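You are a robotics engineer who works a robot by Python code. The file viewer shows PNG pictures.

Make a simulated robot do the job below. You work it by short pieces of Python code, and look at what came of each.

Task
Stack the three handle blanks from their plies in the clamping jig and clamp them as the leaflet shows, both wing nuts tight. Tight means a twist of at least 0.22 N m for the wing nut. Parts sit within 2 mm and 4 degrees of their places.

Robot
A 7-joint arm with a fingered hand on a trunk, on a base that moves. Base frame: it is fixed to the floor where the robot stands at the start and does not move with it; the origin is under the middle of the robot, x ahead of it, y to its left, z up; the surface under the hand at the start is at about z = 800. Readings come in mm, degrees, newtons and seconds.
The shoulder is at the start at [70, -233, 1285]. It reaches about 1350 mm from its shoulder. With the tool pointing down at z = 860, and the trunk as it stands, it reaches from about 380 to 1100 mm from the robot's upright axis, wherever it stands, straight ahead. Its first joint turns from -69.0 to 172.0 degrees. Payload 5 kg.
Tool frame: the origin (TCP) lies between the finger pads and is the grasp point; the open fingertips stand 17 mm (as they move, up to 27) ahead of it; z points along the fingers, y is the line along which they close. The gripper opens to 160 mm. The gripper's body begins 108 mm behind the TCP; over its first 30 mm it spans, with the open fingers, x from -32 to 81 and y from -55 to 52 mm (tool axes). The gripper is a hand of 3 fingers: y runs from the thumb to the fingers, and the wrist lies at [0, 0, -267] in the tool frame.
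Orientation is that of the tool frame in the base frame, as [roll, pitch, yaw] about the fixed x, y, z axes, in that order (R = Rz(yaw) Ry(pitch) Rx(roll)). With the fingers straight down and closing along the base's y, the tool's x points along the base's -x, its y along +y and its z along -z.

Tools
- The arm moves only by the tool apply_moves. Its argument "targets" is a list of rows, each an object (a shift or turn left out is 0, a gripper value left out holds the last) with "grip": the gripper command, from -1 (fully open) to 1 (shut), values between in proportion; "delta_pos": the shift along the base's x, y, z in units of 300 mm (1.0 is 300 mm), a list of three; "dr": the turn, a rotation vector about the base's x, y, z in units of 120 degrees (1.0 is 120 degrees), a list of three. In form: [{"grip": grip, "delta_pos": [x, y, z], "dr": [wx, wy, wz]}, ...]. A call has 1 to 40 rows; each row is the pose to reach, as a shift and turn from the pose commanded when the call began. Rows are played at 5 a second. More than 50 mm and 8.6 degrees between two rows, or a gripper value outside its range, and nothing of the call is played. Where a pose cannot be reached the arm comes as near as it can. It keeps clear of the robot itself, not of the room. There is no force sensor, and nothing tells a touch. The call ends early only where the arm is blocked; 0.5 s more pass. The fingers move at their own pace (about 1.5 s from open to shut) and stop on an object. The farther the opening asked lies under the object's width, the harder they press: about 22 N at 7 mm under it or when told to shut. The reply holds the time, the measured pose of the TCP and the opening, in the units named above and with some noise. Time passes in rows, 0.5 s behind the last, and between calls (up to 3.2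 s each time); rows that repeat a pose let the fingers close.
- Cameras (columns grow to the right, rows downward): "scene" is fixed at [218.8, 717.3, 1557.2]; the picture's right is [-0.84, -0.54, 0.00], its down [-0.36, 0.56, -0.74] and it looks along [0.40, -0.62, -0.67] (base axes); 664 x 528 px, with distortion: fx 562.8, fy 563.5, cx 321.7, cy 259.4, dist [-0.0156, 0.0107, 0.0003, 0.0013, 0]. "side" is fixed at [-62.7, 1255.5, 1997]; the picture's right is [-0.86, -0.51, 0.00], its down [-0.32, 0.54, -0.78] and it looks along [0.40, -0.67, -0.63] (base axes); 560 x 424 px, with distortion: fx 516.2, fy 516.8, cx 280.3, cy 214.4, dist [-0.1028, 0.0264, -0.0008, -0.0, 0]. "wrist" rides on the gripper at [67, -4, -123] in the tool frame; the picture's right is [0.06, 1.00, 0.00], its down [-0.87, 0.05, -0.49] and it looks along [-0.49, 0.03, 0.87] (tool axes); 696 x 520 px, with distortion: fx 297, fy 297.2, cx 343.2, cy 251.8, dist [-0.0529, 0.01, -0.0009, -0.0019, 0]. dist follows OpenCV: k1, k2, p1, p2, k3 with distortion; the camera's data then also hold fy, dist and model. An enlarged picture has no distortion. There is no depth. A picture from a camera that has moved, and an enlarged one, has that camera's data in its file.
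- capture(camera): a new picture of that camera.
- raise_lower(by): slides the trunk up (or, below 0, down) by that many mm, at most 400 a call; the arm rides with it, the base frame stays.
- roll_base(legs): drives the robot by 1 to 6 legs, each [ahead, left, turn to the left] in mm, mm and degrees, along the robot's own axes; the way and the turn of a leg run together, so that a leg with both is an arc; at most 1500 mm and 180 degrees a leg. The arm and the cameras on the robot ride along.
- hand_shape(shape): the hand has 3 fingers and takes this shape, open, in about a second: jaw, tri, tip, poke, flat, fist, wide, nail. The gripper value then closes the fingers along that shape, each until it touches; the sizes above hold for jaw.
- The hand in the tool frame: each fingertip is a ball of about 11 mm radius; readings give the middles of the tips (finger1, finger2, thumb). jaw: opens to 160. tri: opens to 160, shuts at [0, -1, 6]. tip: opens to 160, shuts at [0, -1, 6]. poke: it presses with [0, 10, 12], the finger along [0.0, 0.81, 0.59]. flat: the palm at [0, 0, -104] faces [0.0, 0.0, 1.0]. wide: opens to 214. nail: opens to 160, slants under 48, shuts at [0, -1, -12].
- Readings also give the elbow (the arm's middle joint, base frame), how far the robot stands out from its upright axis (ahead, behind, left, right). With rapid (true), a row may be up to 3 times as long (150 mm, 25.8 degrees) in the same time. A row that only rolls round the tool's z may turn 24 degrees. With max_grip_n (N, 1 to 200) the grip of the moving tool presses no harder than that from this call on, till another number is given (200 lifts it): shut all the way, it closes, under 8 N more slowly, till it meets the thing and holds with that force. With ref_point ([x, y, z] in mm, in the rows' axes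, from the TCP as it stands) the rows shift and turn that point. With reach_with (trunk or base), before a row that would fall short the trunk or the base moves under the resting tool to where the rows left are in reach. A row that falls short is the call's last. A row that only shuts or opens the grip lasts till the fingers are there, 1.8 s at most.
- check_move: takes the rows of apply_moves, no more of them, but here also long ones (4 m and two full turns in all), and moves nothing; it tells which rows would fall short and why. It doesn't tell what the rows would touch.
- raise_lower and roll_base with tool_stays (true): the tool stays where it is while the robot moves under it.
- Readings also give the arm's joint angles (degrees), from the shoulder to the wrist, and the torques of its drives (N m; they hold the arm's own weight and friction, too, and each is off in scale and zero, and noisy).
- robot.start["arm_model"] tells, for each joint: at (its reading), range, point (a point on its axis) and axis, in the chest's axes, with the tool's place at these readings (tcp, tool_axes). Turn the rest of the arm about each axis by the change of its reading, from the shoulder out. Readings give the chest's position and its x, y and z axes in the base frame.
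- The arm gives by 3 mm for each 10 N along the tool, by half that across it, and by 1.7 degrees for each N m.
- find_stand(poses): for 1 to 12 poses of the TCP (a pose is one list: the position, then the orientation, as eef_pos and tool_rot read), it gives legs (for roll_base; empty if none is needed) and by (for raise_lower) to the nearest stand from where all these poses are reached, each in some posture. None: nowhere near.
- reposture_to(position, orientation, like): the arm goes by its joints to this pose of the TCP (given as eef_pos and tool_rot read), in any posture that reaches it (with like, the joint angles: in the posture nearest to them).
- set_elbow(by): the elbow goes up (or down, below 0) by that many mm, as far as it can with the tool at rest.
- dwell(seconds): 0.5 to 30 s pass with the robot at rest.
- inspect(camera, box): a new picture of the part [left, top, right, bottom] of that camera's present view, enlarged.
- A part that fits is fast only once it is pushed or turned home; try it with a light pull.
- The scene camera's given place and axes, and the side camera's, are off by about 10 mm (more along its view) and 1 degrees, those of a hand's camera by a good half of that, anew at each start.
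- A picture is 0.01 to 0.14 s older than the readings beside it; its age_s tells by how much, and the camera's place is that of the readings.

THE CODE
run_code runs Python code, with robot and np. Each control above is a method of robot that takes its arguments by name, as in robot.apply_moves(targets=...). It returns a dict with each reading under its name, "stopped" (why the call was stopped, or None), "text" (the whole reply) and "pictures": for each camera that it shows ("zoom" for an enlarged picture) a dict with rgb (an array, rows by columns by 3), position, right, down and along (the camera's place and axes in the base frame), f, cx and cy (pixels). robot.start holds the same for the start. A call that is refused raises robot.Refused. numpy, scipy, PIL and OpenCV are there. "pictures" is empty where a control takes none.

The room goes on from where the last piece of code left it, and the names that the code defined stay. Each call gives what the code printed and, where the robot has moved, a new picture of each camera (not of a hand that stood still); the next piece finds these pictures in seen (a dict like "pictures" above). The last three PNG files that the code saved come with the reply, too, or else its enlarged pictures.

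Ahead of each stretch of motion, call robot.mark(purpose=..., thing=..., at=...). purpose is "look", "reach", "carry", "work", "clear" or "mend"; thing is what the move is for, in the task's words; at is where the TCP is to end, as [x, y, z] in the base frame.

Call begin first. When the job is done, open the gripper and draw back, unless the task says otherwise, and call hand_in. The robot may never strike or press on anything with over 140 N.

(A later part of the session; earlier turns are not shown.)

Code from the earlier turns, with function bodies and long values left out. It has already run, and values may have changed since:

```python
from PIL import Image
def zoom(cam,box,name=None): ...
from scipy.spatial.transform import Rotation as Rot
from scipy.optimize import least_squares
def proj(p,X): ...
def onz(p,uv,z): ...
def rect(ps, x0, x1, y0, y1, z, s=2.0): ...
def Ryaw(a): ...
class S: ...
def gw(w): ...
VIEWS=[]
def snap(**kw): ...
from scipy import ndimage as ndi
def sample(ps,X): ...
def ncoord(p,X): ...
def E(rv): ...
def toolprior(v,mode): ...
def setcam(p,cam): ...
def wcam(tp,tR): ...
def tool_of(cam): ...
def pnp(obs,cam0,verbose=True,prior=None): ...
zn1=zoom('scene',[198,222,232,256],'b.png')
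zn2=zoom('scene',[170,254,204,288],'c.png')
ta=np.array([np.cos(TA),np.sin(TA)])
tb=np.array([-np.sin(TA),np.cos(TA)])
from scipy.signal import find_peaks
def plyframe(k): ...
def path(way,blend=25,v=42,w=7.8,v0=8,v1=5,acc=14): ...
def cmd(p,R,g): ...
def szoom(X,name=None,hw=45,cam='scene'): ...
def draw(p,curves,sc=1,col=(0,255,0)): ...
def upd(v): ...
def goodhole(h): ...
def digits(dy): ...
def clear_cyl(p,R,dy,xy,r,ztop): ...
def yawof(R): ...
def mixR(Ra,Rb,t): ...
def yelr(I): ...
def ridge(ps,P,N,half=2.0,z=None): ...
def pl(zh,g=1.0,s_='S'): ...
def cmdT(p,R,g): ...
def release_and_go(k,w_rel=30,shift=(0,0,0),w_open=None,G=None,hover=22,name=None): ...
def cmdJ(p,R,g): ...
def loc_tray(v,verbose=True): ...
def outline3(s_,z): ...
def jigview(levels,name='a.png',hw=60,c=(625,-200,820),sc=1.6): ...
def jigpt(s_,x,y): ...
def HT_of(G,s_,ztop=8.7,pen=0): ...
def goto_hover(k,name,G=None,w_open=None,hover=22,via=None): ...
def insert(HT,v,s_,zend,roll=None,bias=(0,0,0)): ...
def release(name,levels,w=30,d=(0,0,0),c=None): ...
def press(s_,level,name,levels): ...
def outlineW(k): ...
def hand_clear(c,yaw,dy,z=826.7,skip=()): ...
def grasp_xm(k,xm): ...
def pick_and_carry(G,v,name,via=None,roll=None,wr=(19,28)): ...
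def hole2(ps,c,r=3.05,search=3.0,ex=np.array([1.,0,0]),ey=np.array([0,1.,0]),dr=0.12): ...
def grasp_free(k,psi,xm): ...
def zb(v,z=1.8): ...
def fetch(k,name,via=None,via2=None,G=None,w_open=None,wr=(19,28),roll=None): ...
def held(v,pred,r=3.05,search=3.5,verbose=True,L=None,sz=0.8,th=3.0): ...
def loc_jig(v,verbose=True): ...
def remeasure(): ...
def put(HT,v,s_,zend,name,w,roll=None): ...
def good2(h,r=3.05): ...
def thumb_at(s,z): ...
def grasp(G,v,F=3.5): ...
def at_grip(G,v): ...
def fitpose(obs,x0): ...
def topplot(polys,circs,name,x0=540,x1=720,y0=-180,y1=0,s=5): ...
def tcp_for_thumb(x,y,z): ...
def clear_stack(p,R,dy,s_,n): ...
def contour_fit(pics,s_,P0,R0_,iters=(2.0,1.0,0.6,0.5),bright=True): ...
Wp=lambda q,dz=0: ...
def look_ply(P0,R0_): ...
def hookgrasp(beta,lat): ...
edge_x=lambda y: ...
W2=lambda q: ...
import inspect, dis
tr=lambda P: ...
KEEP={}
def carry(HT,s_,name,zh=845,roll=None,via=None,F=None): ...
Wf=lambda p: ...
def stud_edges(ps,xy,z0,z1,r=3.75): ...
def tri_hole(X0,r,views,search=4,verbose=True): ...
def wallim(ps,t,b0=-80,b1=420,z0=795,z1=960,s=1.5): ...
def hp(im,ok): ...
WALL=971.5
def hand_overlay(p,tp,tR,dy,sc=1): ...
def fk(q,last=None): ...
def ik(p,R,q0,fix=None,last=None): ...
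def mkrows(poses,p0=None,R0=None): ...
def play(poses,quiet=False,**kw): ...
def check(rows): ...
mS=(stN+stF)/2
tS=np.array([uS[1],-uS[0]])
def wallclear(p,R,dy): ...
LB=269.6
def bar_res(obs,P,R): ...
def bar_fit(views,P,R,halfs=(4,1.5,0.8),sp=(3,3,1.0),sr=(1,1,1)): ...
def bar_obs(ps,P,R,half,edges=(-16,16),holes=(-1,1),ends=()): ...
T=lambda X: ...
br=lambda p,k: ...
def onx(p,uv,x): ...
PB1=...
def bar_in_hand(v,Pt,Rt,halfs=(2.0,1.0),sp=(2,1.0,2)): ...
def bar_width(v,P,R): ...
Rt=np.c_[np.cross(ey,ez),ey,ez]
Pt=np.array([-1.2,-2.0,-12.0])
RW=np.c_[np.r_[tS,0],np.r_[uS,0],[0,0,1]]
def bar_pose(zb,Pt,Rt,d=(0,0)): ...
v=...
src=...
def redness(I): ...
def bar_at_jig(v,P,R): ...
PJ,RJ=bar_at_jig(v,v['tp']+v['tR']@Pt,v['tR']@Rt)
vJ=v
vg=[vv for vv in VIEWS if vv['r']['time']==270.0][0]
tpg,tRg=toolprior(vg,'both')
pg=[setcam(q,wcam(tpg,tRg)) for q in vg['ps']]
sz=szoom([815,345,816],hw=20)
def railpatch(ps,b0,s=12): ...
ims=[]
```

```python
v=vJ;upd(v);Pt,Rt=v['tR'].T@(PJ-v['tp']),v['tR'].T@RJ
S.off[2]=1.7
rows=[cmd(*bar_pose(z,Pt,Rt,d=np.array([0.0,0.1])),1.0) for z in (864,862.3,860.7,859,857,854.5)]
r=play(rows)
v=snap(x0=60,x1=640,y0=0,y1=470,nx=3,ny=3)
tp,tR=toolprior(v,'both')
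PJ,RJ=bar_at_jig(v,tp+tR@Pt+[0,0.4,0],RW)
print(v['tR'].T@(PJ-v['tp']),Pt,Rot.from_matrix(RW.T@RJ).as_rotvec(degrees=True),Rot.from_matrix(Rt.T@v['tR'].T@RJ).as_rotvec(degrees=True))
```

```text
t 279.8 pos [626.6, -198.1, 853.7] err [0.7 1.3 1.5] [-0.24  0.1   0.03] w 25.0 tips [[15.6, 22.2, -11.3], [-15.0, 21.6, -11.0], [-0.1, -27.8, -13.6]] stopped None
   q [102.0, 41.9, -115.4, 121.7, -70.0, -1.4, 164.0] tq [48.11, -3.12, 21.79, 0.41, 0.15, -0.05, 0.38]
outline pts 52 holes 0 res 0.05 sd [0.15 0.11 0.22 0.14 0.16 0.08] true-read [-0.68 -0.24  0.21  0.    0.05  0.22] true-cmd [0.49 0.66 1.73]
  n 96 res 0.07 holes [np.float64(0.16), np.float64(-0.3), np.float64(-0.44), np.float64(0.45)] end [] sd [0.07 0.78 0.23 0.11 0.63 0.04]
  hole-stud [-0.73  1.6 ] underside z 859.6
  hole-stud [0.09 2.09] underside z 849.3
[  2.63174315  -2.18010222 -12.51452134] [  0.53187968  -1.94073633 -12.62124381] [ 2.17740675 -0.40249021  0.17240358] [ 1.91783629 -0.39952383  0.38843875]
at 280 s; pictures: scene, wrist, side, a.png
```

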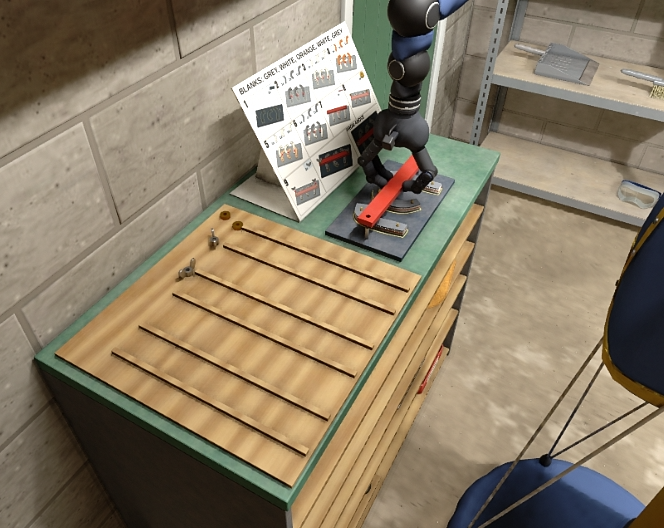

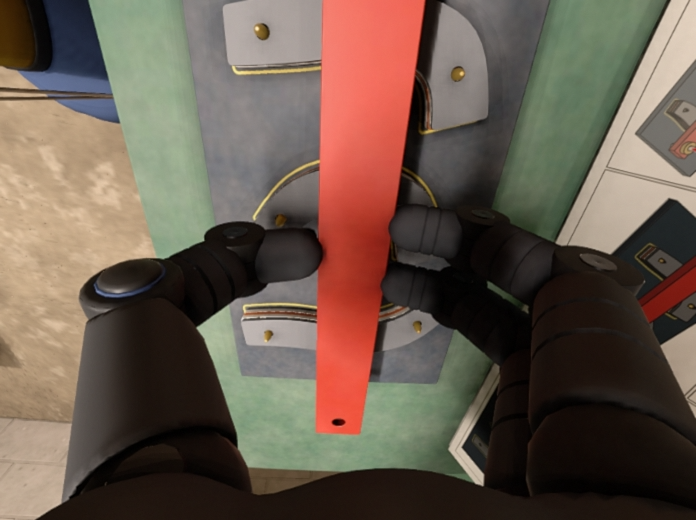

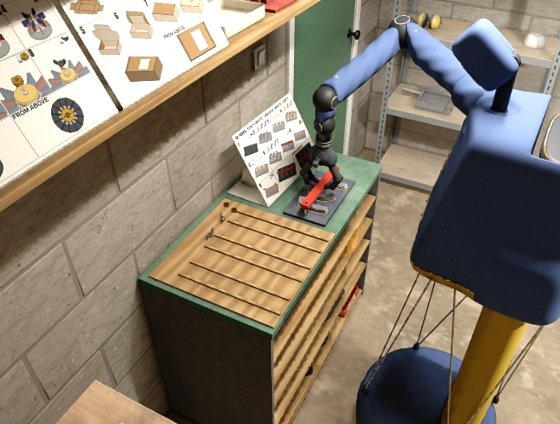

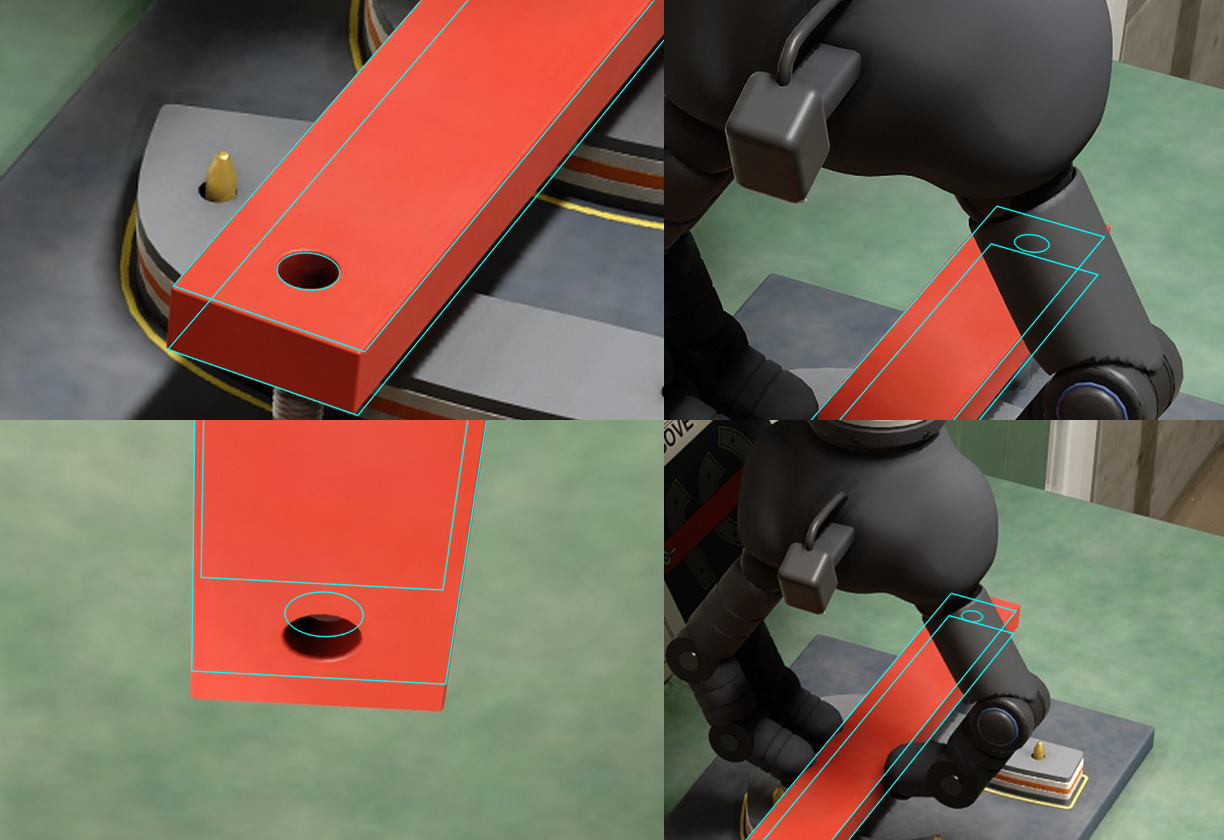

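```python
PJ,RJ=bar_at_jig(v,v['tp']+v['tR']@Pt,RW@E([1.5,0,0]))
print(v['tR'].T@(PJ-v['tp']),Pt,Rot.from_matrix(RW.T@RJ).as_rotvec(degrees=True),Rot.from_matrix(Rt.T@v['tR'].T@RJ).as_rotvec(degrees=True))
p=szoom([*stN,858],hw=14);t=np.linspace(0,2*np.pi,40)
Image.fromarray(draw(p,[proj(p,np.c_[stN[0]+3.75*np.cos(t),stN[1]+3.75*np.sin(t),z+0*t]) for z in (844,859)]+[proj(p,PJ+np.c_[4.77*np.cos(t),LB/2+4.77*np.sin(t),z+0*t]@RJ.T) for z in (0,-12)],1.2,(0,255,255))).save('b.png')
```

```text
outline pts 52 holes 0 res 0.05 sd [0.15 0.11 0.22 0.14 0.16 0.08] true-read [-0.68 -0.24  0.21  0.    0.05  0.22] true-cmd [0.49 0.66 1.73]
  n 110 res 0.16 holes [np.float64(0.37), np.float64(-0.04), np.float64(-0.15), np.float64(0.57)] end [ 0.09  0.06  0.08  0.08  0.05  0.05  0.02  0.04 -0.02] sd [0.06 0.28 0.19 0.02 0.3  0.03]
  hole-stud [-0.02 -0.61] underside z 858.0
  hole-stud [ 0.01 -0.28] underside z 851.3
[  0.48539468  -2.02864728 -12.70305251] [  0.53187968  -1.94073633 -12.62124381] [ 1.42460896 -0.4374753   0.00444781] [ 1.16510551 -0.436305    0.22057092]
at 280 s; pictures: a.png, b.png
```

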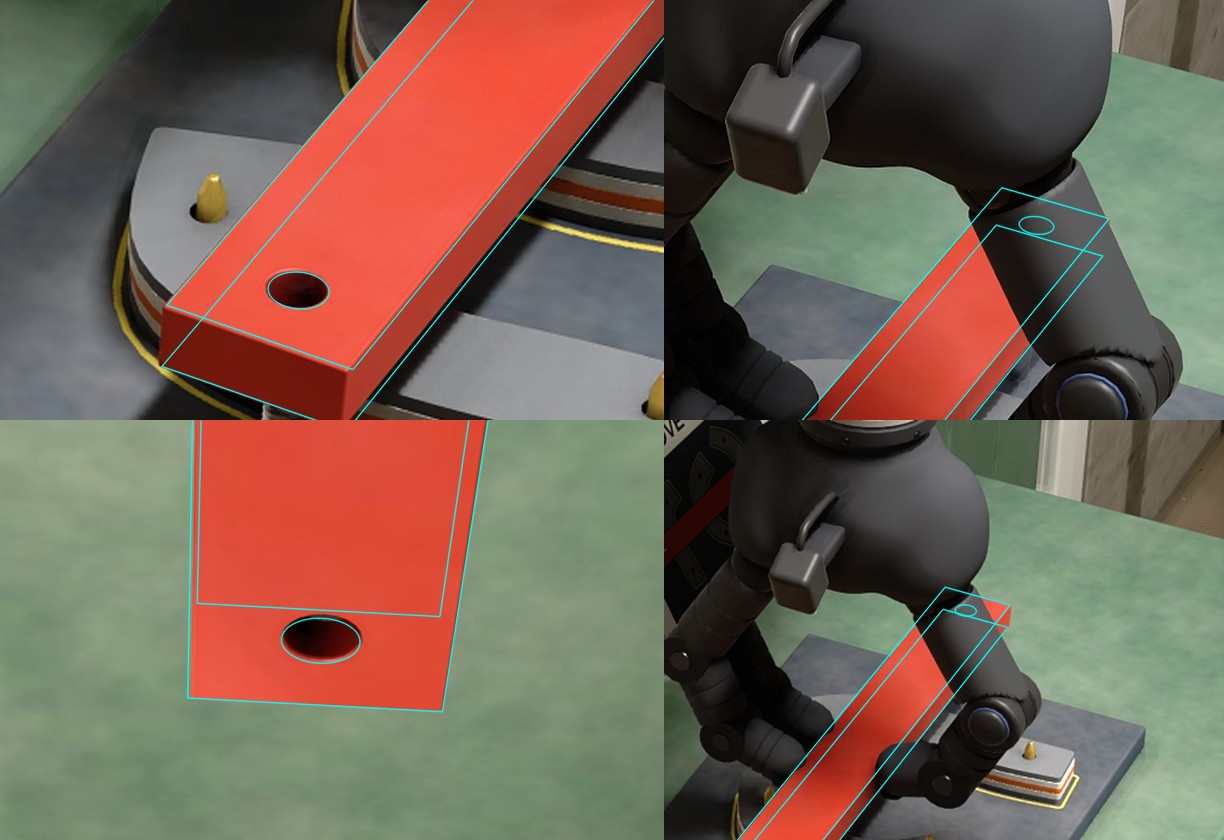

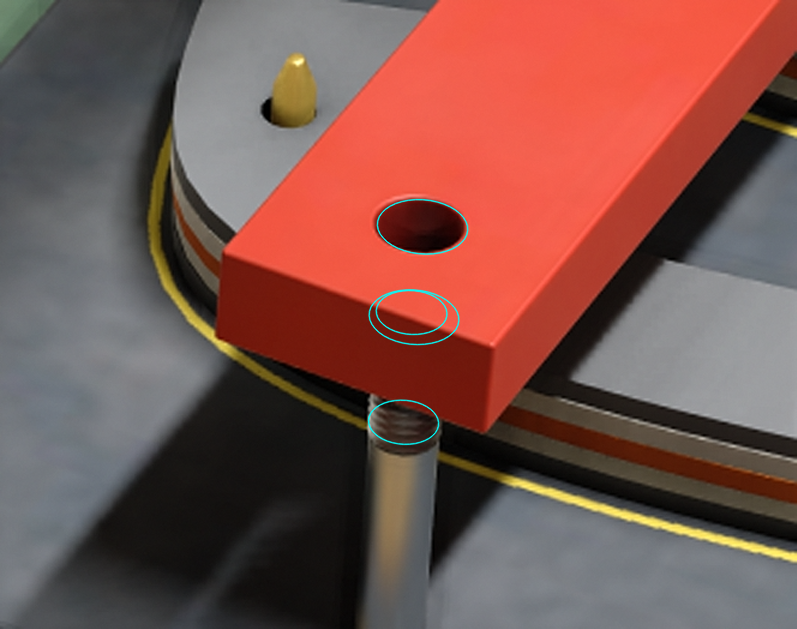

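```python
Rt_old=Rt;upd(v);Pt,Rt=v['tR'].T@(PJ-v['tp']),v['tR'].T@RJ
rows=[cmd(*bar_pose(z,Pt,mixR(Rt_old,Rt,t),d=np.array([-0.1,0.25])),1.0) for z,t in ((854.7,0.0),(853.5,0.3),(851.5,0.6),(849,0.7),(846.5,0.7))]
r=play(rows)
v=snap(x0=60,x1=640,y0=0,y1=470,nx=3,ny=3)
tp,tR=toolprior(v,'both')
PJ,RJ=bar_at_jig(v,tp+tR@Pt,tR@Rt)
print(v['tR'].T@(PJ-v['tp']),Pt,Rot.from_matrix(RW.T@RJ).as_rotvec(degrees=True),Rot.from_matrix(Rt.T@v['tR'].T@RJ).as_rotvec(degrees=True))
```

```text
t 281.3 pos [626.9, -197.8, 844.9] err [1.  0.8 0.8] [-0.17  0.09 -0.03] w 25.0 tips [[15.6, 22.2, -11.3], [-15.0, 21.6, -11.0], [-0.1, -27.8, -13.6]] stopped None
   q [101.3, 40.9, -115.7, 121.2, -70.4, -2.0, 164.4] tq [48.26, -3.94, 21.7, -0.32, 0.36, 0.29, 0.4]
outline pts 57 holes 0 res 0.02 sd [0.1  0.09 0.2  0.14 0.12 0.11] true-read [-0.53  0.78  0.11  0.02 -0.04 -0.05] true-cmd [-0.05  1.23  1.3 ]
  n 109 res 0.07 holes [np.float64(0.15), np.float64(-0.08), np.float64(-0.08), np.float64(0.26)] end [ 0.03  0.06  0.05  0.05 -0.03  0.02 -0.02  0.01  0.02] sd [0.05 0.25 0.17 0.02 0.25 0.03]
  hole-stud [-0.09 -0.81] underside z 846.1
  hole-stud [-1.02 -0.63] underside z 844.2
[ -1.13889342  -2.08111887 -11.75033379] [  0.48539468  -2.02864728 -12.70305251] [ 0.40756636 -0.31885096 -0.19533316] [-0.03295039 -0.06929367  0.15137267]
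at 281 s; pictures: scene, wrist, side, a.png
```

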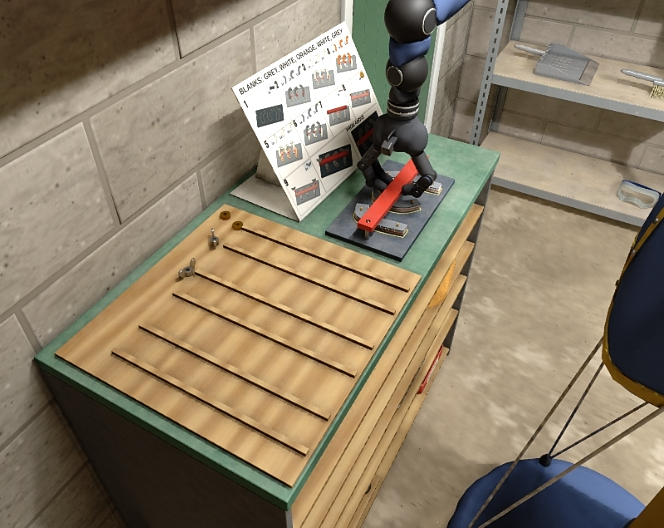

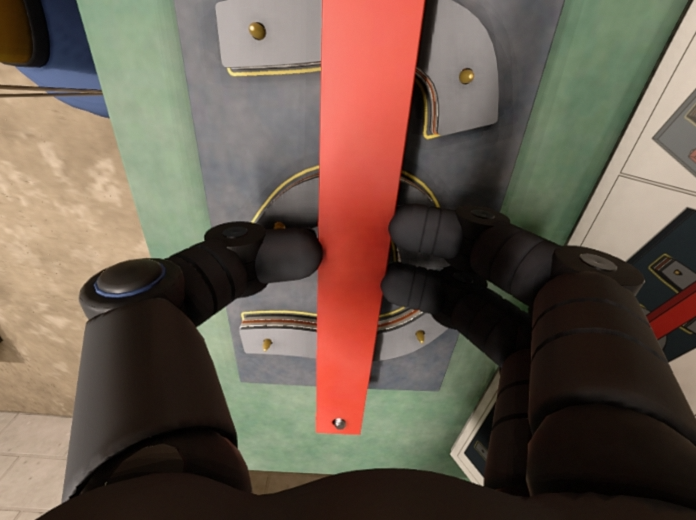

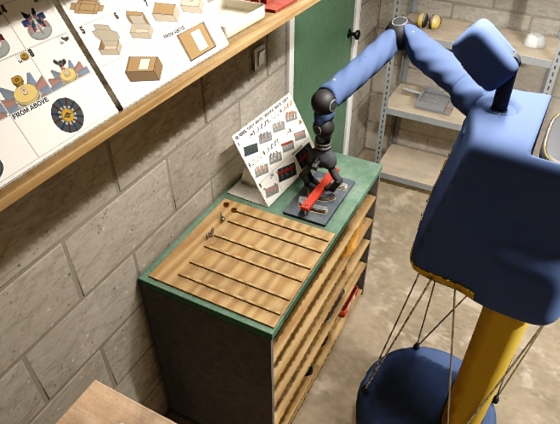

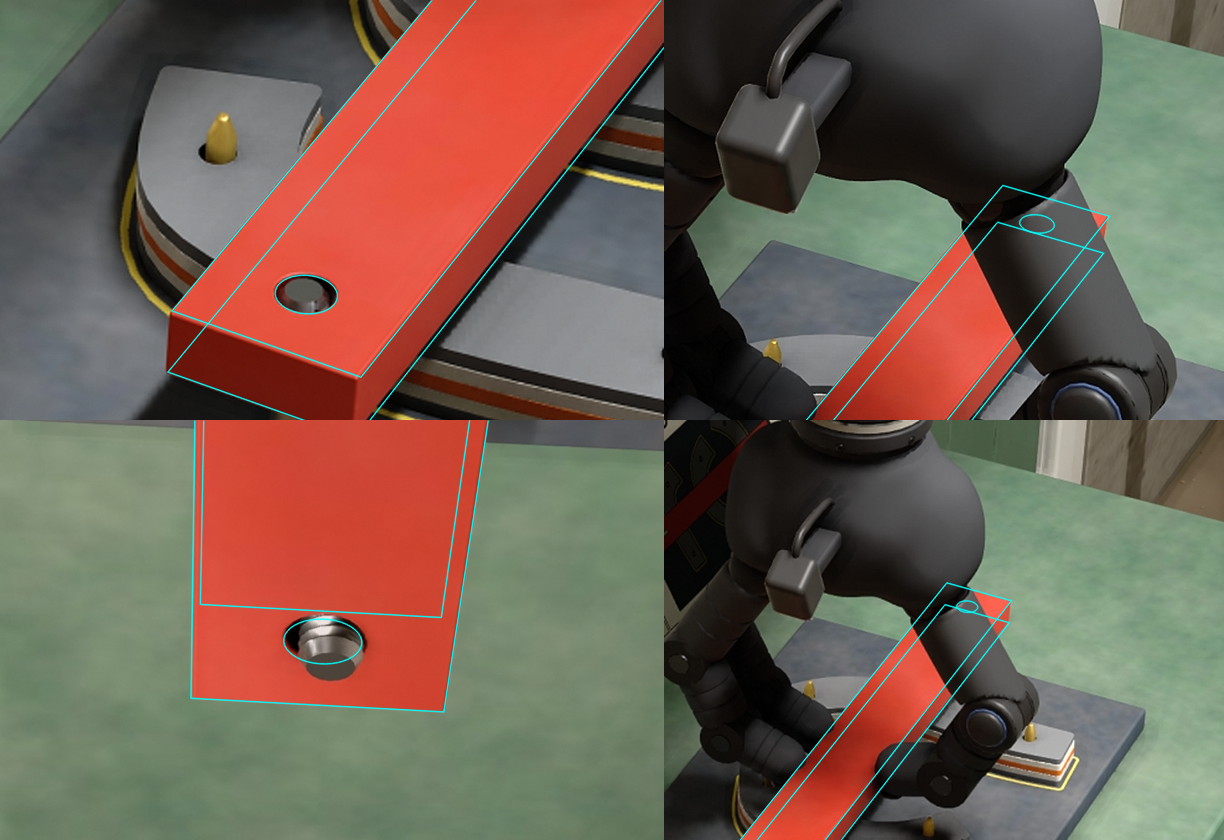

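```python
p0=S.p.copy();R0_=S.R.copy();R1=E([-0.3,0,0.15])@R0_
rows=[(p0+[0.4*t,0.3*t,-dz],mixR(R0_,R1,t),1.0) for t,dz in ((0.5,3),(1,6.5),(1,9.5),(1,11.5),(1,12.2))]
r=play(rows)
print(S.last['eef_pos'])
szoom([*mS,835],'b.png',55)
robot.mark(purpose='clear',thing='red clamp bar',at=[*S.p[:2].round(1).tolist(),880])
r=play([(S.p+np.r_[tS*1.0,0],S.R,gw(33)),(S.p+np.r_[tS*2.0,0],S.R,gw(38)),(S.p+np.r_[tS*2.0,0],S.R,gw(38))])
szoom([*mS,835],'a.png',65);
```

```text
t 282.6 pos [627.2, -198.0, 832.6] err [0.9 0.3 0.7] [-0.26 -0.03 -0.18] w 24.8 tips [[15.6, 22.2, -11.3], [-15.0, 21.6, -11.0], [-0.1, -27.8, -13.6]] stopped None
   q [100.8, 40.3, -116.8, 120.8, -69.5, -3.1, 164.5] tq [47.16, -4.34, 22.72, 1.9, 1.35, 0.26, 0.43]
[627.2, -198.0, 832.6]
t 283.7 pos [628.8, -197.1, 833.2] err [0.5 1.1 1.3] [-0.26 -0.13 -0.17] w 35.9 tips [[15.0, 29.1, -10.5], [-15.2, 28.7, -10.4], [-0.1, -31.8, -13.7]] stopped None
   q [100.7, 40.2, -116.7, 120.5, -69.5, -3.0, 164.3] tq [46.6, -3.31, 20.27, -0.5, 0.03, -0.03, 0.34]
at 284 s; pictures: scene, wrist, side, b.png, a.png
```

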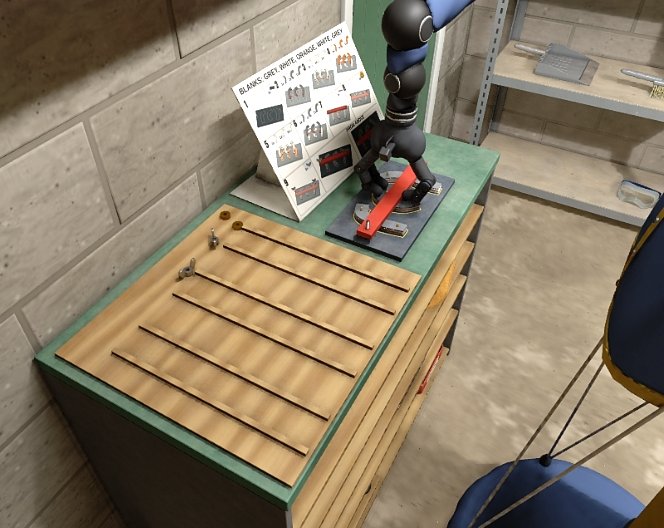

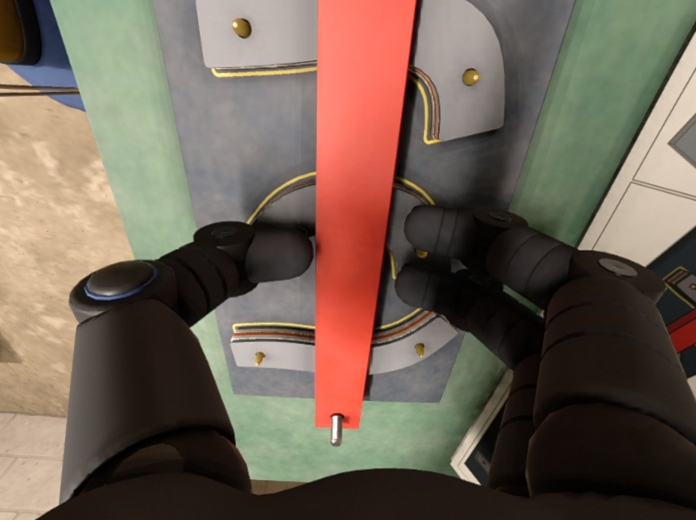

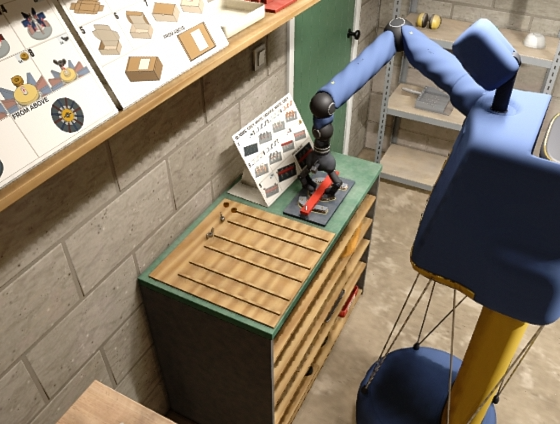

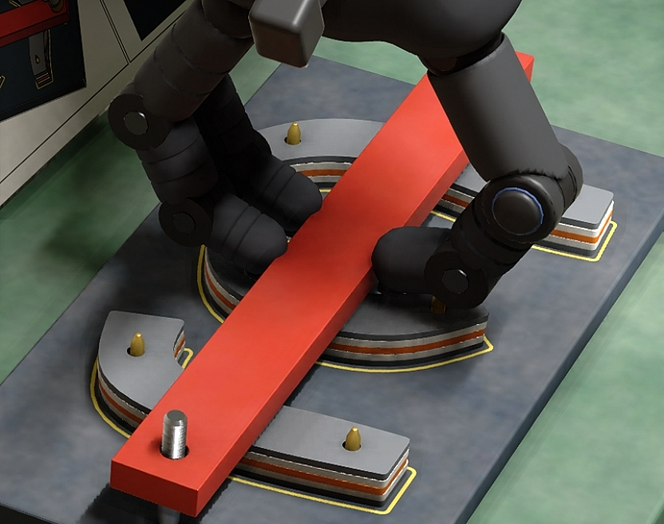

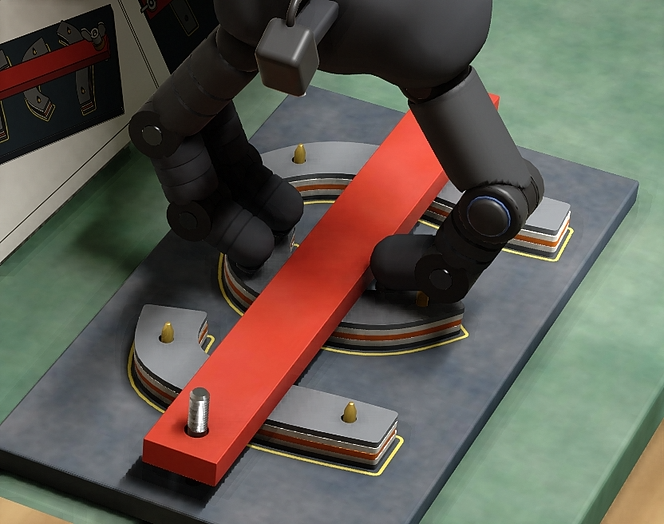

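```python
v=snap(x0=60,x1=640,y0=0,y1=470,nx=3,ny=3)
PJ,RJ=bar_at_jig(v,np.r_[mS,841.6],RW);print(PJ)
KEEP['bar']=dict(v=v,F=setcam(zoom('wrist',[285,375,401,462]),v['cam']))
pL=szoom([870,-20,870],'b.png',75);pw_=szoom([880,45,815],'c.png',24)
```

```text
outline pts 79 holes 0 res 0.03 sd [0.08 0.06 0.18 0.13 0.09 0.09] true-read [-0.47  0.26  0.75  0.02 -0.03 -0.06] true-cmd [-0.13  1.78  1.7 ]
  n 110 res 0.05 holes [np.float64(0.13), np.float64(0.01)] end [-0.   -0.   -0.04  0.02  0.09  0.1 ] sd [0.04 0.22 0.16 0.02 0.27 0.03]
  hole-stud [ 0.22 -0.37] underside z 828.0
  hole-stud [ 0.04 -0.14] underside z 828.9
[ 624.63602892 -198.00721173  840.46381034]
at 284 s; pictures: a.png, b.png, c.png
```

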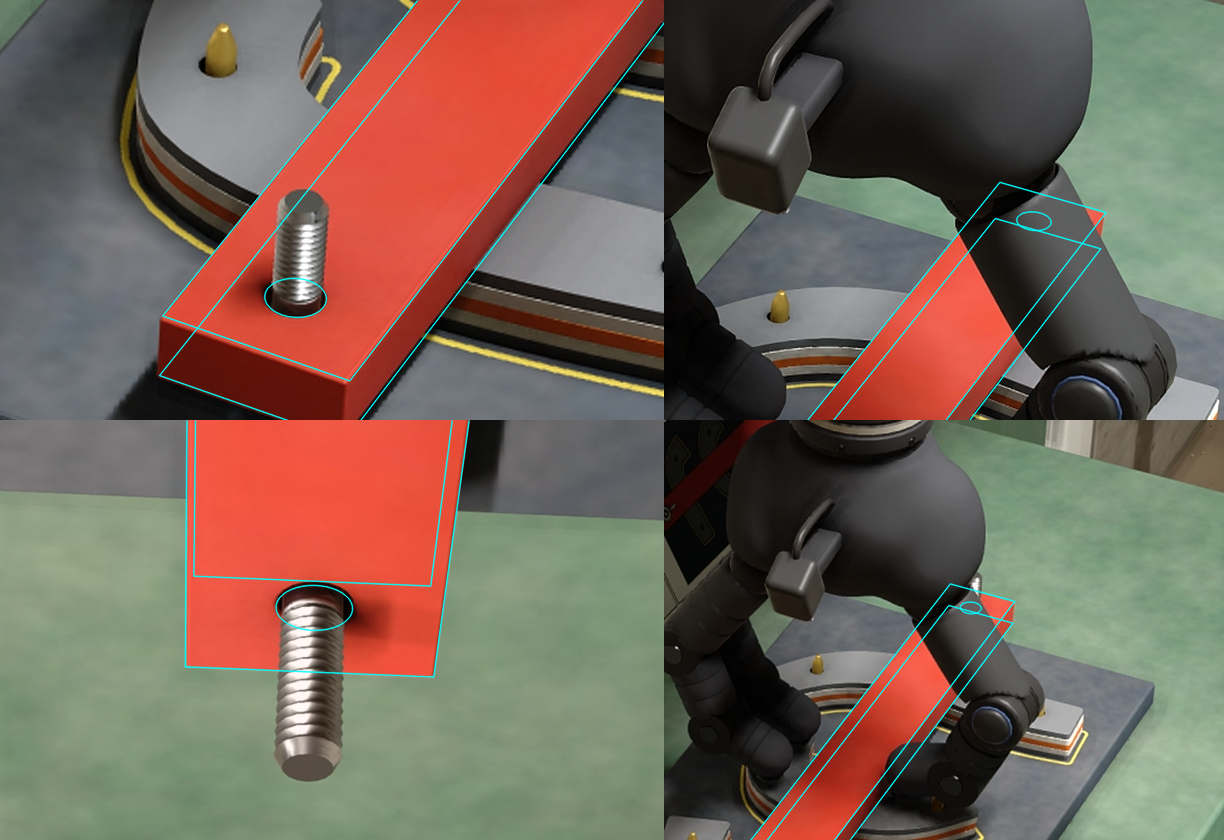

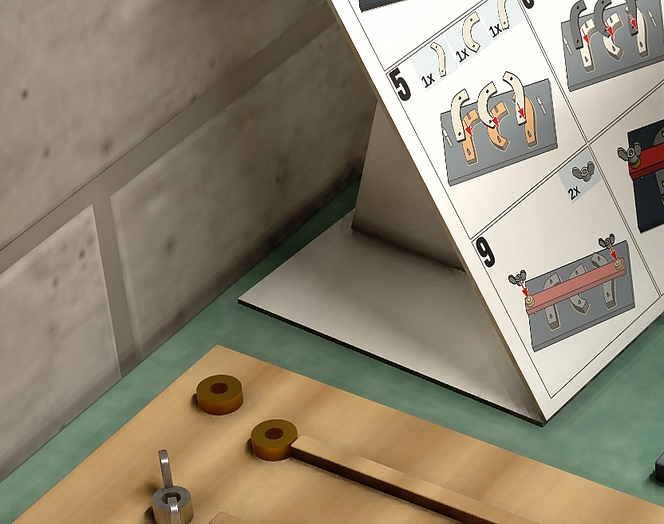

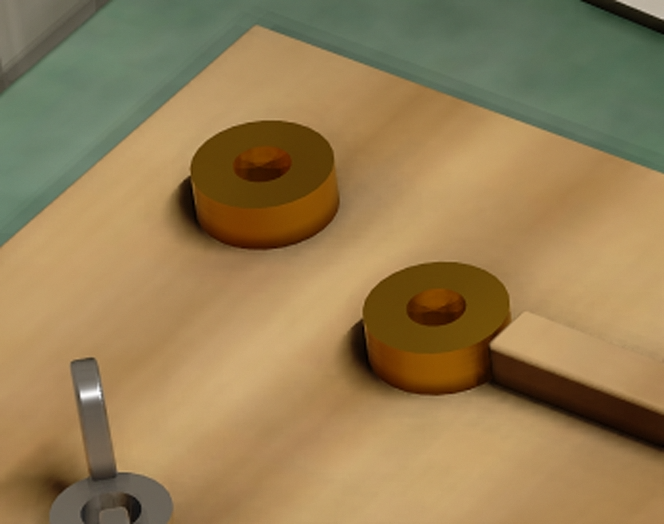

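```python
wv=[('v%d'%i,[setcam(q,vv['cam']) for q in vv['ps']],0.2) for i,vv in enumerate(VIEWS) if 'cam' in vv and vv['cp'][0]>660 and vv['cp'][1]>0 and i<82]
WS={}
for k,uv in (('1',(436,307)),('2',(262,164))):
    X=onz(pw_,uv,816.5)[0];zs=szoom(X,hw=14);zd=szoom(X,hw=11,cam='side')
    for r_ in (11,4.35):
        Y=tri_hole(X,r_,[('S',[zs],0.1),('D',[zd],0.3)]+wv,search=2)
        if r_==11: WS[k]=Y
print(WS,[(round(X[:2]@ta,1),round(X[:2]@tb,1)) for X in WS.values()])
NT={}
for k,X in (('1',[866,111,820]),('2',[851,205,820])):
    zs=szoom(X,hw=16);zd=szoom(X,hw=12,cam='side')
    for r_ in (8.75,4.2):
        try:
            Y=tri_hole(X,r_,[('S',[zs],0.1),('D',[zd],0.3),('h1',[KEEP['h1']['nut']],0.1)]+wv,search=3)
            if r_>5: NT[k]=Y
        except Exception as e: print(e)
    globals()['zn'+k]=zs
print(NT)
Image.fromarray(np.hstack([zn1['rgb'],zn2['rgb']])).save('a.png')
vv=VIEWS[17];ps=[setcam(q,vv['cam']) for q in vv['ps']];Image.fromarray(np.clip(rect(ps,820,930,0,150,818,s=6)*1.3,0,255).astype(np.uint8)).save('b.png')
```

```text
[859.51  45.43 816.63] [('S', 10.95, np.float64(0.92), 0.03), ('D', 10.93, np.float64(0.9), 0.17), ('v3', 10.95, np.float64(0.96), 0.53), ('v18', 10.97, np.float64(0.88), 0.17), ('v69', 10.97, np.float64(0.79), 0.03), ('v70', 10.98, np.float64(1.0), 0.44)]
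[859.5   45.45 816.66] [('S', 4.47, np.float64(1.0), 0.04), ('D', 4.44, np.float64(0.83), 0.17), ('v3', 4.44, np.float64(0.98), 0.53), ('v17', 4.41, np.float64(1.0), 0.09), ('v18', 4.41, np.float64(1.0), 0.16), ('v69', 4.44, np.float64(1.0), 0.02), ('v70', 4.45, np.float64(0.98), 0.42)]
[904.11  32.72 816.5 ] [('S', 10.95, np.float64(0.96), 0.04), ('D', 10.92, np.float64(0.88), 0.19), ('v3', 10.74, np.float64(0.67), 0.31), ('v17', 11.18, np.float64(0.58), 0.09), ('v18', 10.97, np.float64(0.96), 0.29)]
[904.04  32.78 816.58] [('S', 4.44, np.float64(0.98), 0.03), ('D', 4.44, np.float64(0.9), 0.15), ('v3', 4.43, np.float64(1.0), 0.4), ('v17', 4.42, np.float64(1.0), 0.18), ('v18', 4.44, np.float64(1.0), 0.23)]
{'1': array([859.5100772 ,  45.42806862, 816.63059617]), '2': array([904.11075429,  32.72158984, 816.49892296])} [(np.float64(860.7), np.float64(-10.1)), (np.float64(904.3), np.float64(-25.7))]
[866.1  110.7  819.99] [('S', 8.84, np.float64(0.79), 0.02), ('D', 8.84, np.float64(0.79), 0.16), ('v69', 8.86, np.float64(0.62), 0.47), ('v70', 8.85, np.float64(0.79), 0.05), ('v74', 8.94, np.float64(0.83), 0.67)]
[866.08 110.69 820.03] [('S', 4.37, np.float64(0.73), 0.01), ('D', 4.34, np.float64(0.6), 0.15), ('v69', 4.32, np.float64(0.92), 0.45), ('v70', 4.32, np.float64(0.92), 0.07), ('v74', 4.34, np.float64(1.0), 0.66)]
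[851.61 205.02 819.68] [('h1', 8.86, np.float64(0.79), 0.06), ('v17', 8.84, np.float64(0.75), 0.09), ('v18', 8.82, np.float64(0.6), 0.03), ('v65', 8.89, np.float64(0.81), 0.06), ('v66', 8.88, np.float64(0.79), 0.33)]
[851.51 204.96 820.14] [('h1', 4.33, np.float64(1.0), 0.05), ('v65', 4.3, np.float64(1.0), 0.1), ('v66', 4.31, np.float64(1.0), 0.29), ('v73', 4.31, np.float64(0.73), 0.19), ('v74', 4.32, np.float64(0.9), 1.26)]
{'1': array([866.10130661, 110.69658132, 819.99210242]), '2': array([851.60922881, 205.01648723, 819.67680603])}
at 284 s; pictures: a.png, b.png
```

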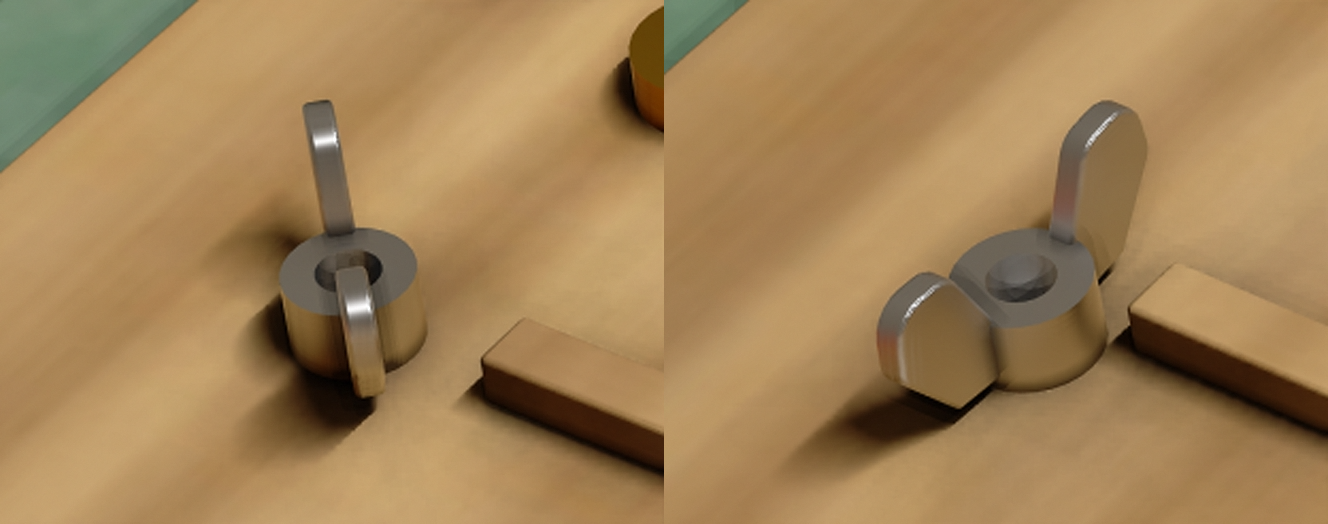

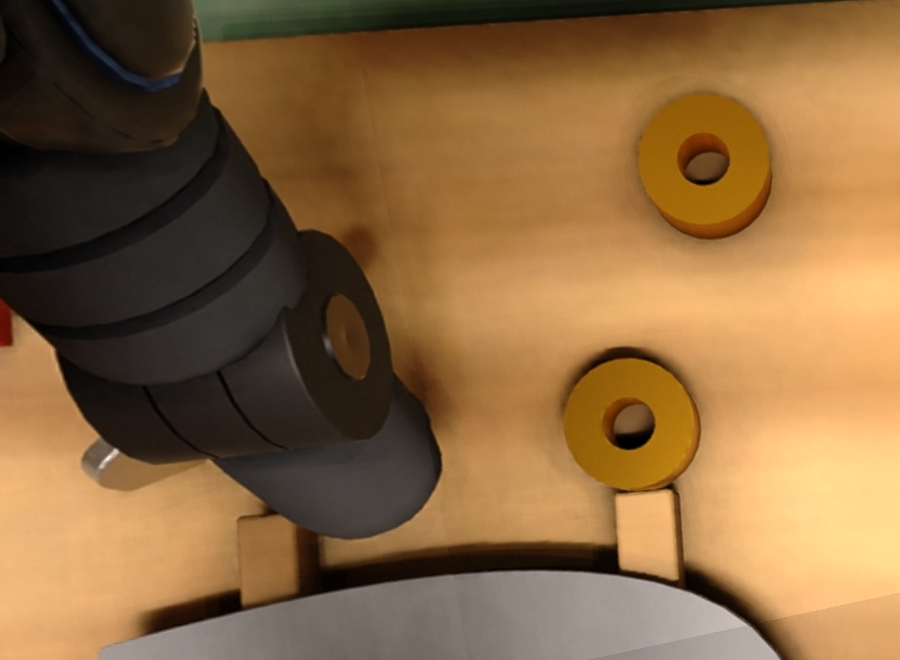

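```python
WS={'1':np.array([859.5,45.44,816.6]),'2':np.array([904.07,32.75,816.55])};NT={'1':np.array([866.09,110.7,820.0]),'2':np.array([851.55,205.0,820.0])}
def digitsN(dy):
    yf=dy/2-1.2;yt=-dy/2-1.2;out=[]
    for x in (15,-15):
        t=np.array([x,yf,-12.]);d=np.array([x,yf+23.5,-23.5]);p=np.array([x,67.3-(30-yf)*0.55,-62]);m=np.array([x,33,-103.])
        out+=[('f',t,d,11.0),('fm',d,p,12.5),('fp',p,m,13)]
    t=np.array([0,yt,-13.5]);d=np.array([0,yt-25,-19.3]);p=np.array([0,-73.5+(yt+32.7)*0.55,-58]);m=np.array([0,-36,-103.])
    return out+[('t',t,d,12.0),('tm',d,p,13.5),('tp',p,m,15)]
def hand_spheres(p,R,dy,dg=None):
    P=[];rr=[]
    for nm,a,b,rad in (dg or digitsN)(dy)+[('palm',np.array([0,-15,-135.]),np.array([0,15,-135.]),40),('cam',np.array([40,-4,-135.]),np.array([70,-4,-125.]),22),('wr',np.array([0,0,-170.]),np.array([0,0,-370.]),46)]:
        P.append(a+np.linspace(0,1,8)[:,None]*(b-a));rr+=[rad]*8
    return p+np.vstack(P)@R.T,np.array(rr)
L0=np.array([767,-47.5,803.]);Lu=np.r_[ta*135,267];Ll=np.linalg.norm(Lu);Lu/=Ll;Lv=np.r_[-tb,0]
def leafclear(P,rr):
    a=np.clip((P-L0)@Lu,0,Ll+15);b=np.clip((P-L0)@Lv,0,420);return (np.linalg.norm(P-(L0+a[:,None]*Lu+b[:,None]*Lv),axis=1)-rr).min()
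def nutpts(k,ang):
    e=np.array([np.cos(np.radians(ang)),np.sin(np.radians(ang)),0]);o=[]
    for s in (-1,1):
        for r_,z in ((9,820),(12,828),(15,833),(19,833),(22.5,828),(22.5,822),(20,815)): o.append(np.r_[NT[k][:2],z]+s*r_*e)
    return np.array(o)
def clearances(p,R,dy,dg=None,nuts=(('1',-45),)):
    P,rr=hand_spheres(p,R,dy,dg)
    return dict(wall=round(WALL-(P[:,:2]@ta+rr).max(),1),leaf=round(leafclear(P,rr),1),**{'nut'+k:round((np.linalg.norm(P[:,None]-nutpts(k,a)[None],axis=2)-rr[:,None]).min()-1.7,1) for k,a in nuts},stud=round(min((np.hypot(np.linalg.norm(P[:,:2]-st,axis=1),np.maximum(P[:,2]-860,0))-rr-3.8).min() for st in (stN,stF)),1))
pL=szoom([870,-20,930],hw=130);Image.fromarray(draw(pL,[proj(pL,np.array([L0+Lv*300,L0,L0+Lu*Ll,L0+Lu*Ll+Lv*300]))]+[proj(pL,nutpts('1',-45))],1.3,(255,0,0))).save('a.png')
for k,yw in (('1',-16),('2',0),('2',-10),('2',10)):
    R=Ryaw(yw);c=WS[k][:2]-R[:2,1]*1.5;print(k,yw,clearances(np.r_[c,811],R,46))
Rg=Ryaw(-16);cW1=WS['1'][:2]-Rg[:2,1]*1.8;g=gw(23);S.offT=np.array([1.2,1.5,1.9]);S.roffT=np.eye(3)
p1=S.p.copy()
way=[(np.r_[p1[:2],868],S.R,S.g),(np.r_[p1[:2]+[6,22],888],Ryaw(-83),S.g),(np.array([715,55,888.]),Ryaw(-48),g),(np.array([815,78,878.]),Ryaw(-22),g),cmdT([*(cW1+[-2,4]),850],Rg,g),cmdT([*cW1,838],Rg,g),cmdT([*cW1,828],Rg,g)]
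rows=path(way,blend=22,v0=6,v1=3);check(rows)
cl=[clearances(p+S.offT,R,46 if i>6 else 60) for i,(p,R,g_) in enumerate(rows)];print({k:min(c[k] for c in cl) for k in cl[0]})
```

```text
1 -16 {'wall': np.float64(63.1), 'leaf': np.float64(27.2), 'nut1': np.float64(-0.5), 'stud': np.float64(200.9)}
2 0 {'wall': np.float64(21.3), 'leaf': np.float64(24.2), 'nut1': np.float64(6.4), 'stud': np.float64(222.4)}
2 -10 {'wall': np.float64(21.6), 'leaf': np.float64(24.2), 'nut1': np.float64(8.8), 'stud': np.float64(227.2)}
2 10 {'wall': np.float64(21.0), 'leaf': np.float64(24.2), 'nut1': np.float64(8.3), 'stud': np.float64(220.1)}
16 every row is in reach
fingertips at the last pose, as now bent (base frame): [[852.0, 76.0, 838.0], [880.0, 67.0, 838.0], [849.0, 13.0, 840.0]]
{'wall': np.float64(63.2), 'leaf': np.float64(15.2), 'nut1': np.float64(9.9), 'stud': np.float64(34.5)}
at 284 s; pictures: scene, wrist, side, a.png
```

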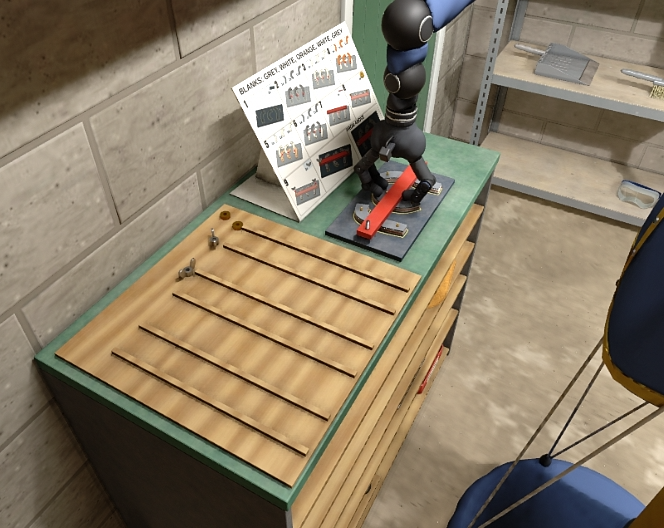

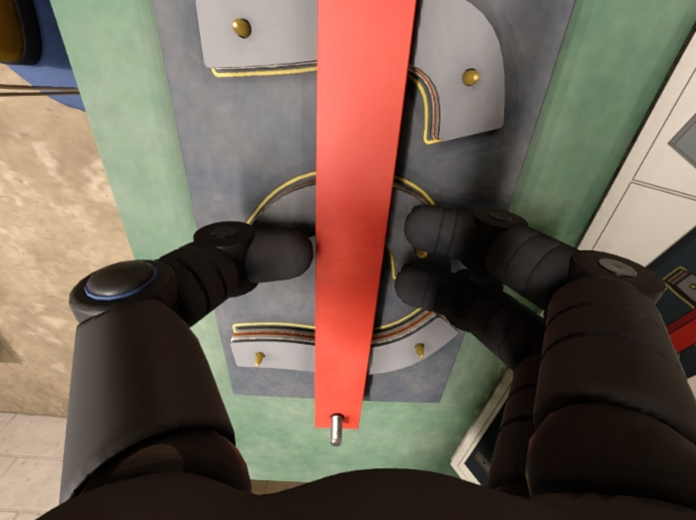

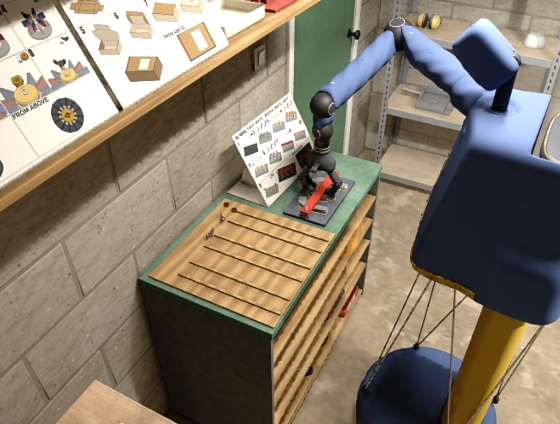

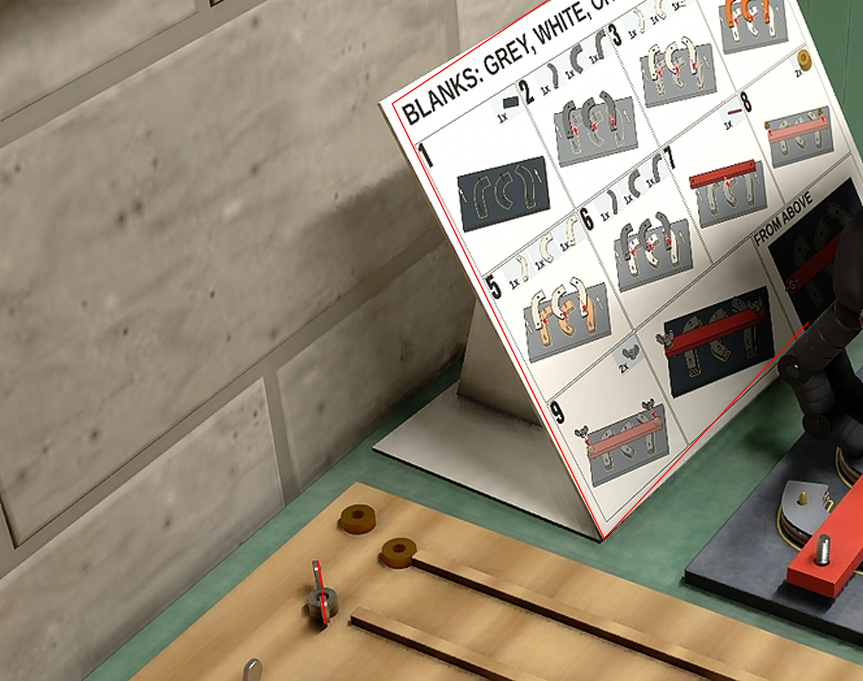

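```python
def railpts(b0,t1=849.3):
    return np.array([np.r_[t*ta+b*tb,816.6] for t in np.arange(t1-70,t1+0.1,1.0) for b in np.arange(b0-5,b0+5.1,1.0)])
RP=railpts(-12)
for yw in (-50,-42,-35,-28,-20,-10,-4,2,8):
    R=Ryaw(yw);o=[]
    for dy,z in ((44,811),(29,811)):
        p=np.r_[WS['1'][:2]-R[:2,1]*1.8,z];P,rr=hand_spheres(p,R,dy)
        nails=p+np.array([[x,dy/2-6.2+k,0] for x in (8.3,15,21.7,-8.3,-21.7) for k in (0,8)]+[[x,-dy/2+4.3-k,0] for x in (-6.5,6.5) for k in (0,8)])@R.T
        o.append((clearances(p,R,dy)['nut1'],round((np.linalg.norm(P[:,None]-RP[None],axis=2)-rr[:,None]).min(),1),round(np.linalg.norm(nails[:,None,:2]-RP[None,:,:2],axis=2).min(),1),round((np.hypot(np.maximum(np.linalg.norm(P[:,:2]-WS['2'][:2],axis=1)-11,0),P[:,2]-816.6)-rr).min(),1)))
    print(yw,np.array(o).tolist())
```

```text
-50 [[-1.8, -0.8, 0.5, 3.8], [3.2, -3.4, 0.2, 5.7]]
-42 [[-3.5, 1.2, 2.1, 5.9], [2.1, -2.5, 0.3, 7.1]]
-35 [[-2.8, 2.9, 4.3, 8.1], [3.2, -1.6, 0.5, 8.1]]
-28 [[-0.2, 4.4, 6.3, 10.7], [5.9, -0.5, 0.5, 9.4]]
-20 [[2.9, 5.9, 8.4, 13.8], [8.5, 0.8, 1.6, 11.2]]
-10 [[-2.2, 7.9, 10.5, 17.9], [4.2, 2.3, 3.9, 13.9]]
-4 [[-3.5, 7.8, 11.8, 20.3], [2.5, 1.1, 5.3, 15.7]]
2 [[-3.1, 6.5, 11.3, 22.8], [2.1, -0.1, 3.8, 17.6]]
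8 [[-0.8, 5.0, 9.2, 20.8], [3.2, -1.3, 1.7, 19.5]]
at 284 s; pictures: none, as the robot has not moved
```

```python
Rg=Ryaw(-19);cW1=WS['1'][:2]-Rg[:2,1]*1.8-Rg[:2,0]*0.5;g=gw(23)
way=[(np.r_[p1[:2],868],S.R,S.g),(np.r_[p1[:2]+[6,22],888],Ryaw(-83),S.g),(np.array([712,60,888.]),Ryaw(-50),g),(np.array([815,85,878.]),Ryaw(-25),g),cmdT([*(cW1+[-2,5]),852],Rg,g),cmdT([*cW1,840],Rg,g),cmdT([*cW1,829],Rg,g)]
rows=path(way,blend=22,v0=6,v1=3)
robot.mark(purpose='reach',thing='washer',at=[*cW1.round(1).tolist(),811.5])
r=play(rows)
v=snap(x0=130,x1=600,y0=100,y1=380,nx=3,ny=2)
def loc_marks(v,marks,prior=(1.0,0.12)):
    tp,tR=toolprior(v,'both');cam0=wcam(tp+[0.5,0,0.2],tR);cam=cam0
    for it in range(2):
        ps=[setcam(p,cam) for p in v['ps']];obs=[];info=[]
        for X,r_ in marks:
            h=hole2(ps,X,r_,3.0 if it==0 else 1.0)
            if h is not None and abs(h[1]-r_)<0.3 and h[3]>0.55: obs.append((X,ncoord(ps[0],h[0])));info.append((round(h[1],2),round(h[3],2)))
        if not obs: print('no marks');break
        cam,e=pnp(obs,cam0,prior=prior)
    v['cam']=cam;v['tp'],v['tR']=tool_of(cam);v['nm']=len(obs)
    print('marks',np.array(info).tolist(),'true',v['tp'].round(2),'true-read',(v['tp']-tp).round(2),'true-cmd',(v['tp']-v['cp']).round(2),Rot.from_matrix(v['tR']@v['cR'].T).as_rotvec(degrees=True).round(2))
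loc_marks(v,[(WS['1'],4.43),(WS['2'],4.43),(NT['1'],4.32)])
print('washer in tool',(v['tR'].T@(WS['1']-v['tp'])).round(2))
szoom([860,50,835],'a.png',35);zoom('wrist',[270,170,450,305],'b.png');
```

```text
t 287.3 pos [858.1, 45.2, 828.9] err [-0.1  3.1  1.8] [ 0.09 -0.03 -0.2 ] w 22.7 tips [[14.8, 22.0, -11.6], [-14.8, 21.5, -11.6], [-0.4, -24.1, -13.2]] stopped None
   q [100.5, 7.7, -121.0, 78.6, -62.7, 15.5, 91.1] tq [60.84, 2.57, 20.3, -4.94, 0.0, 0.07, 0.41]
marks [[4.43, 0.9], [4.42, 1.0]] true [858.46  42.97 828.5 ] true-read [ 0.39 -1.57 -0.4 ] true-cmd [0.27 0.9  1.4 ] [ 0.02  0.01 -0.32]
washer in tool [-0.17  2.67 11.9 ]
at 287 s; pictures: scene, wrist, side, a.png, b.png
```

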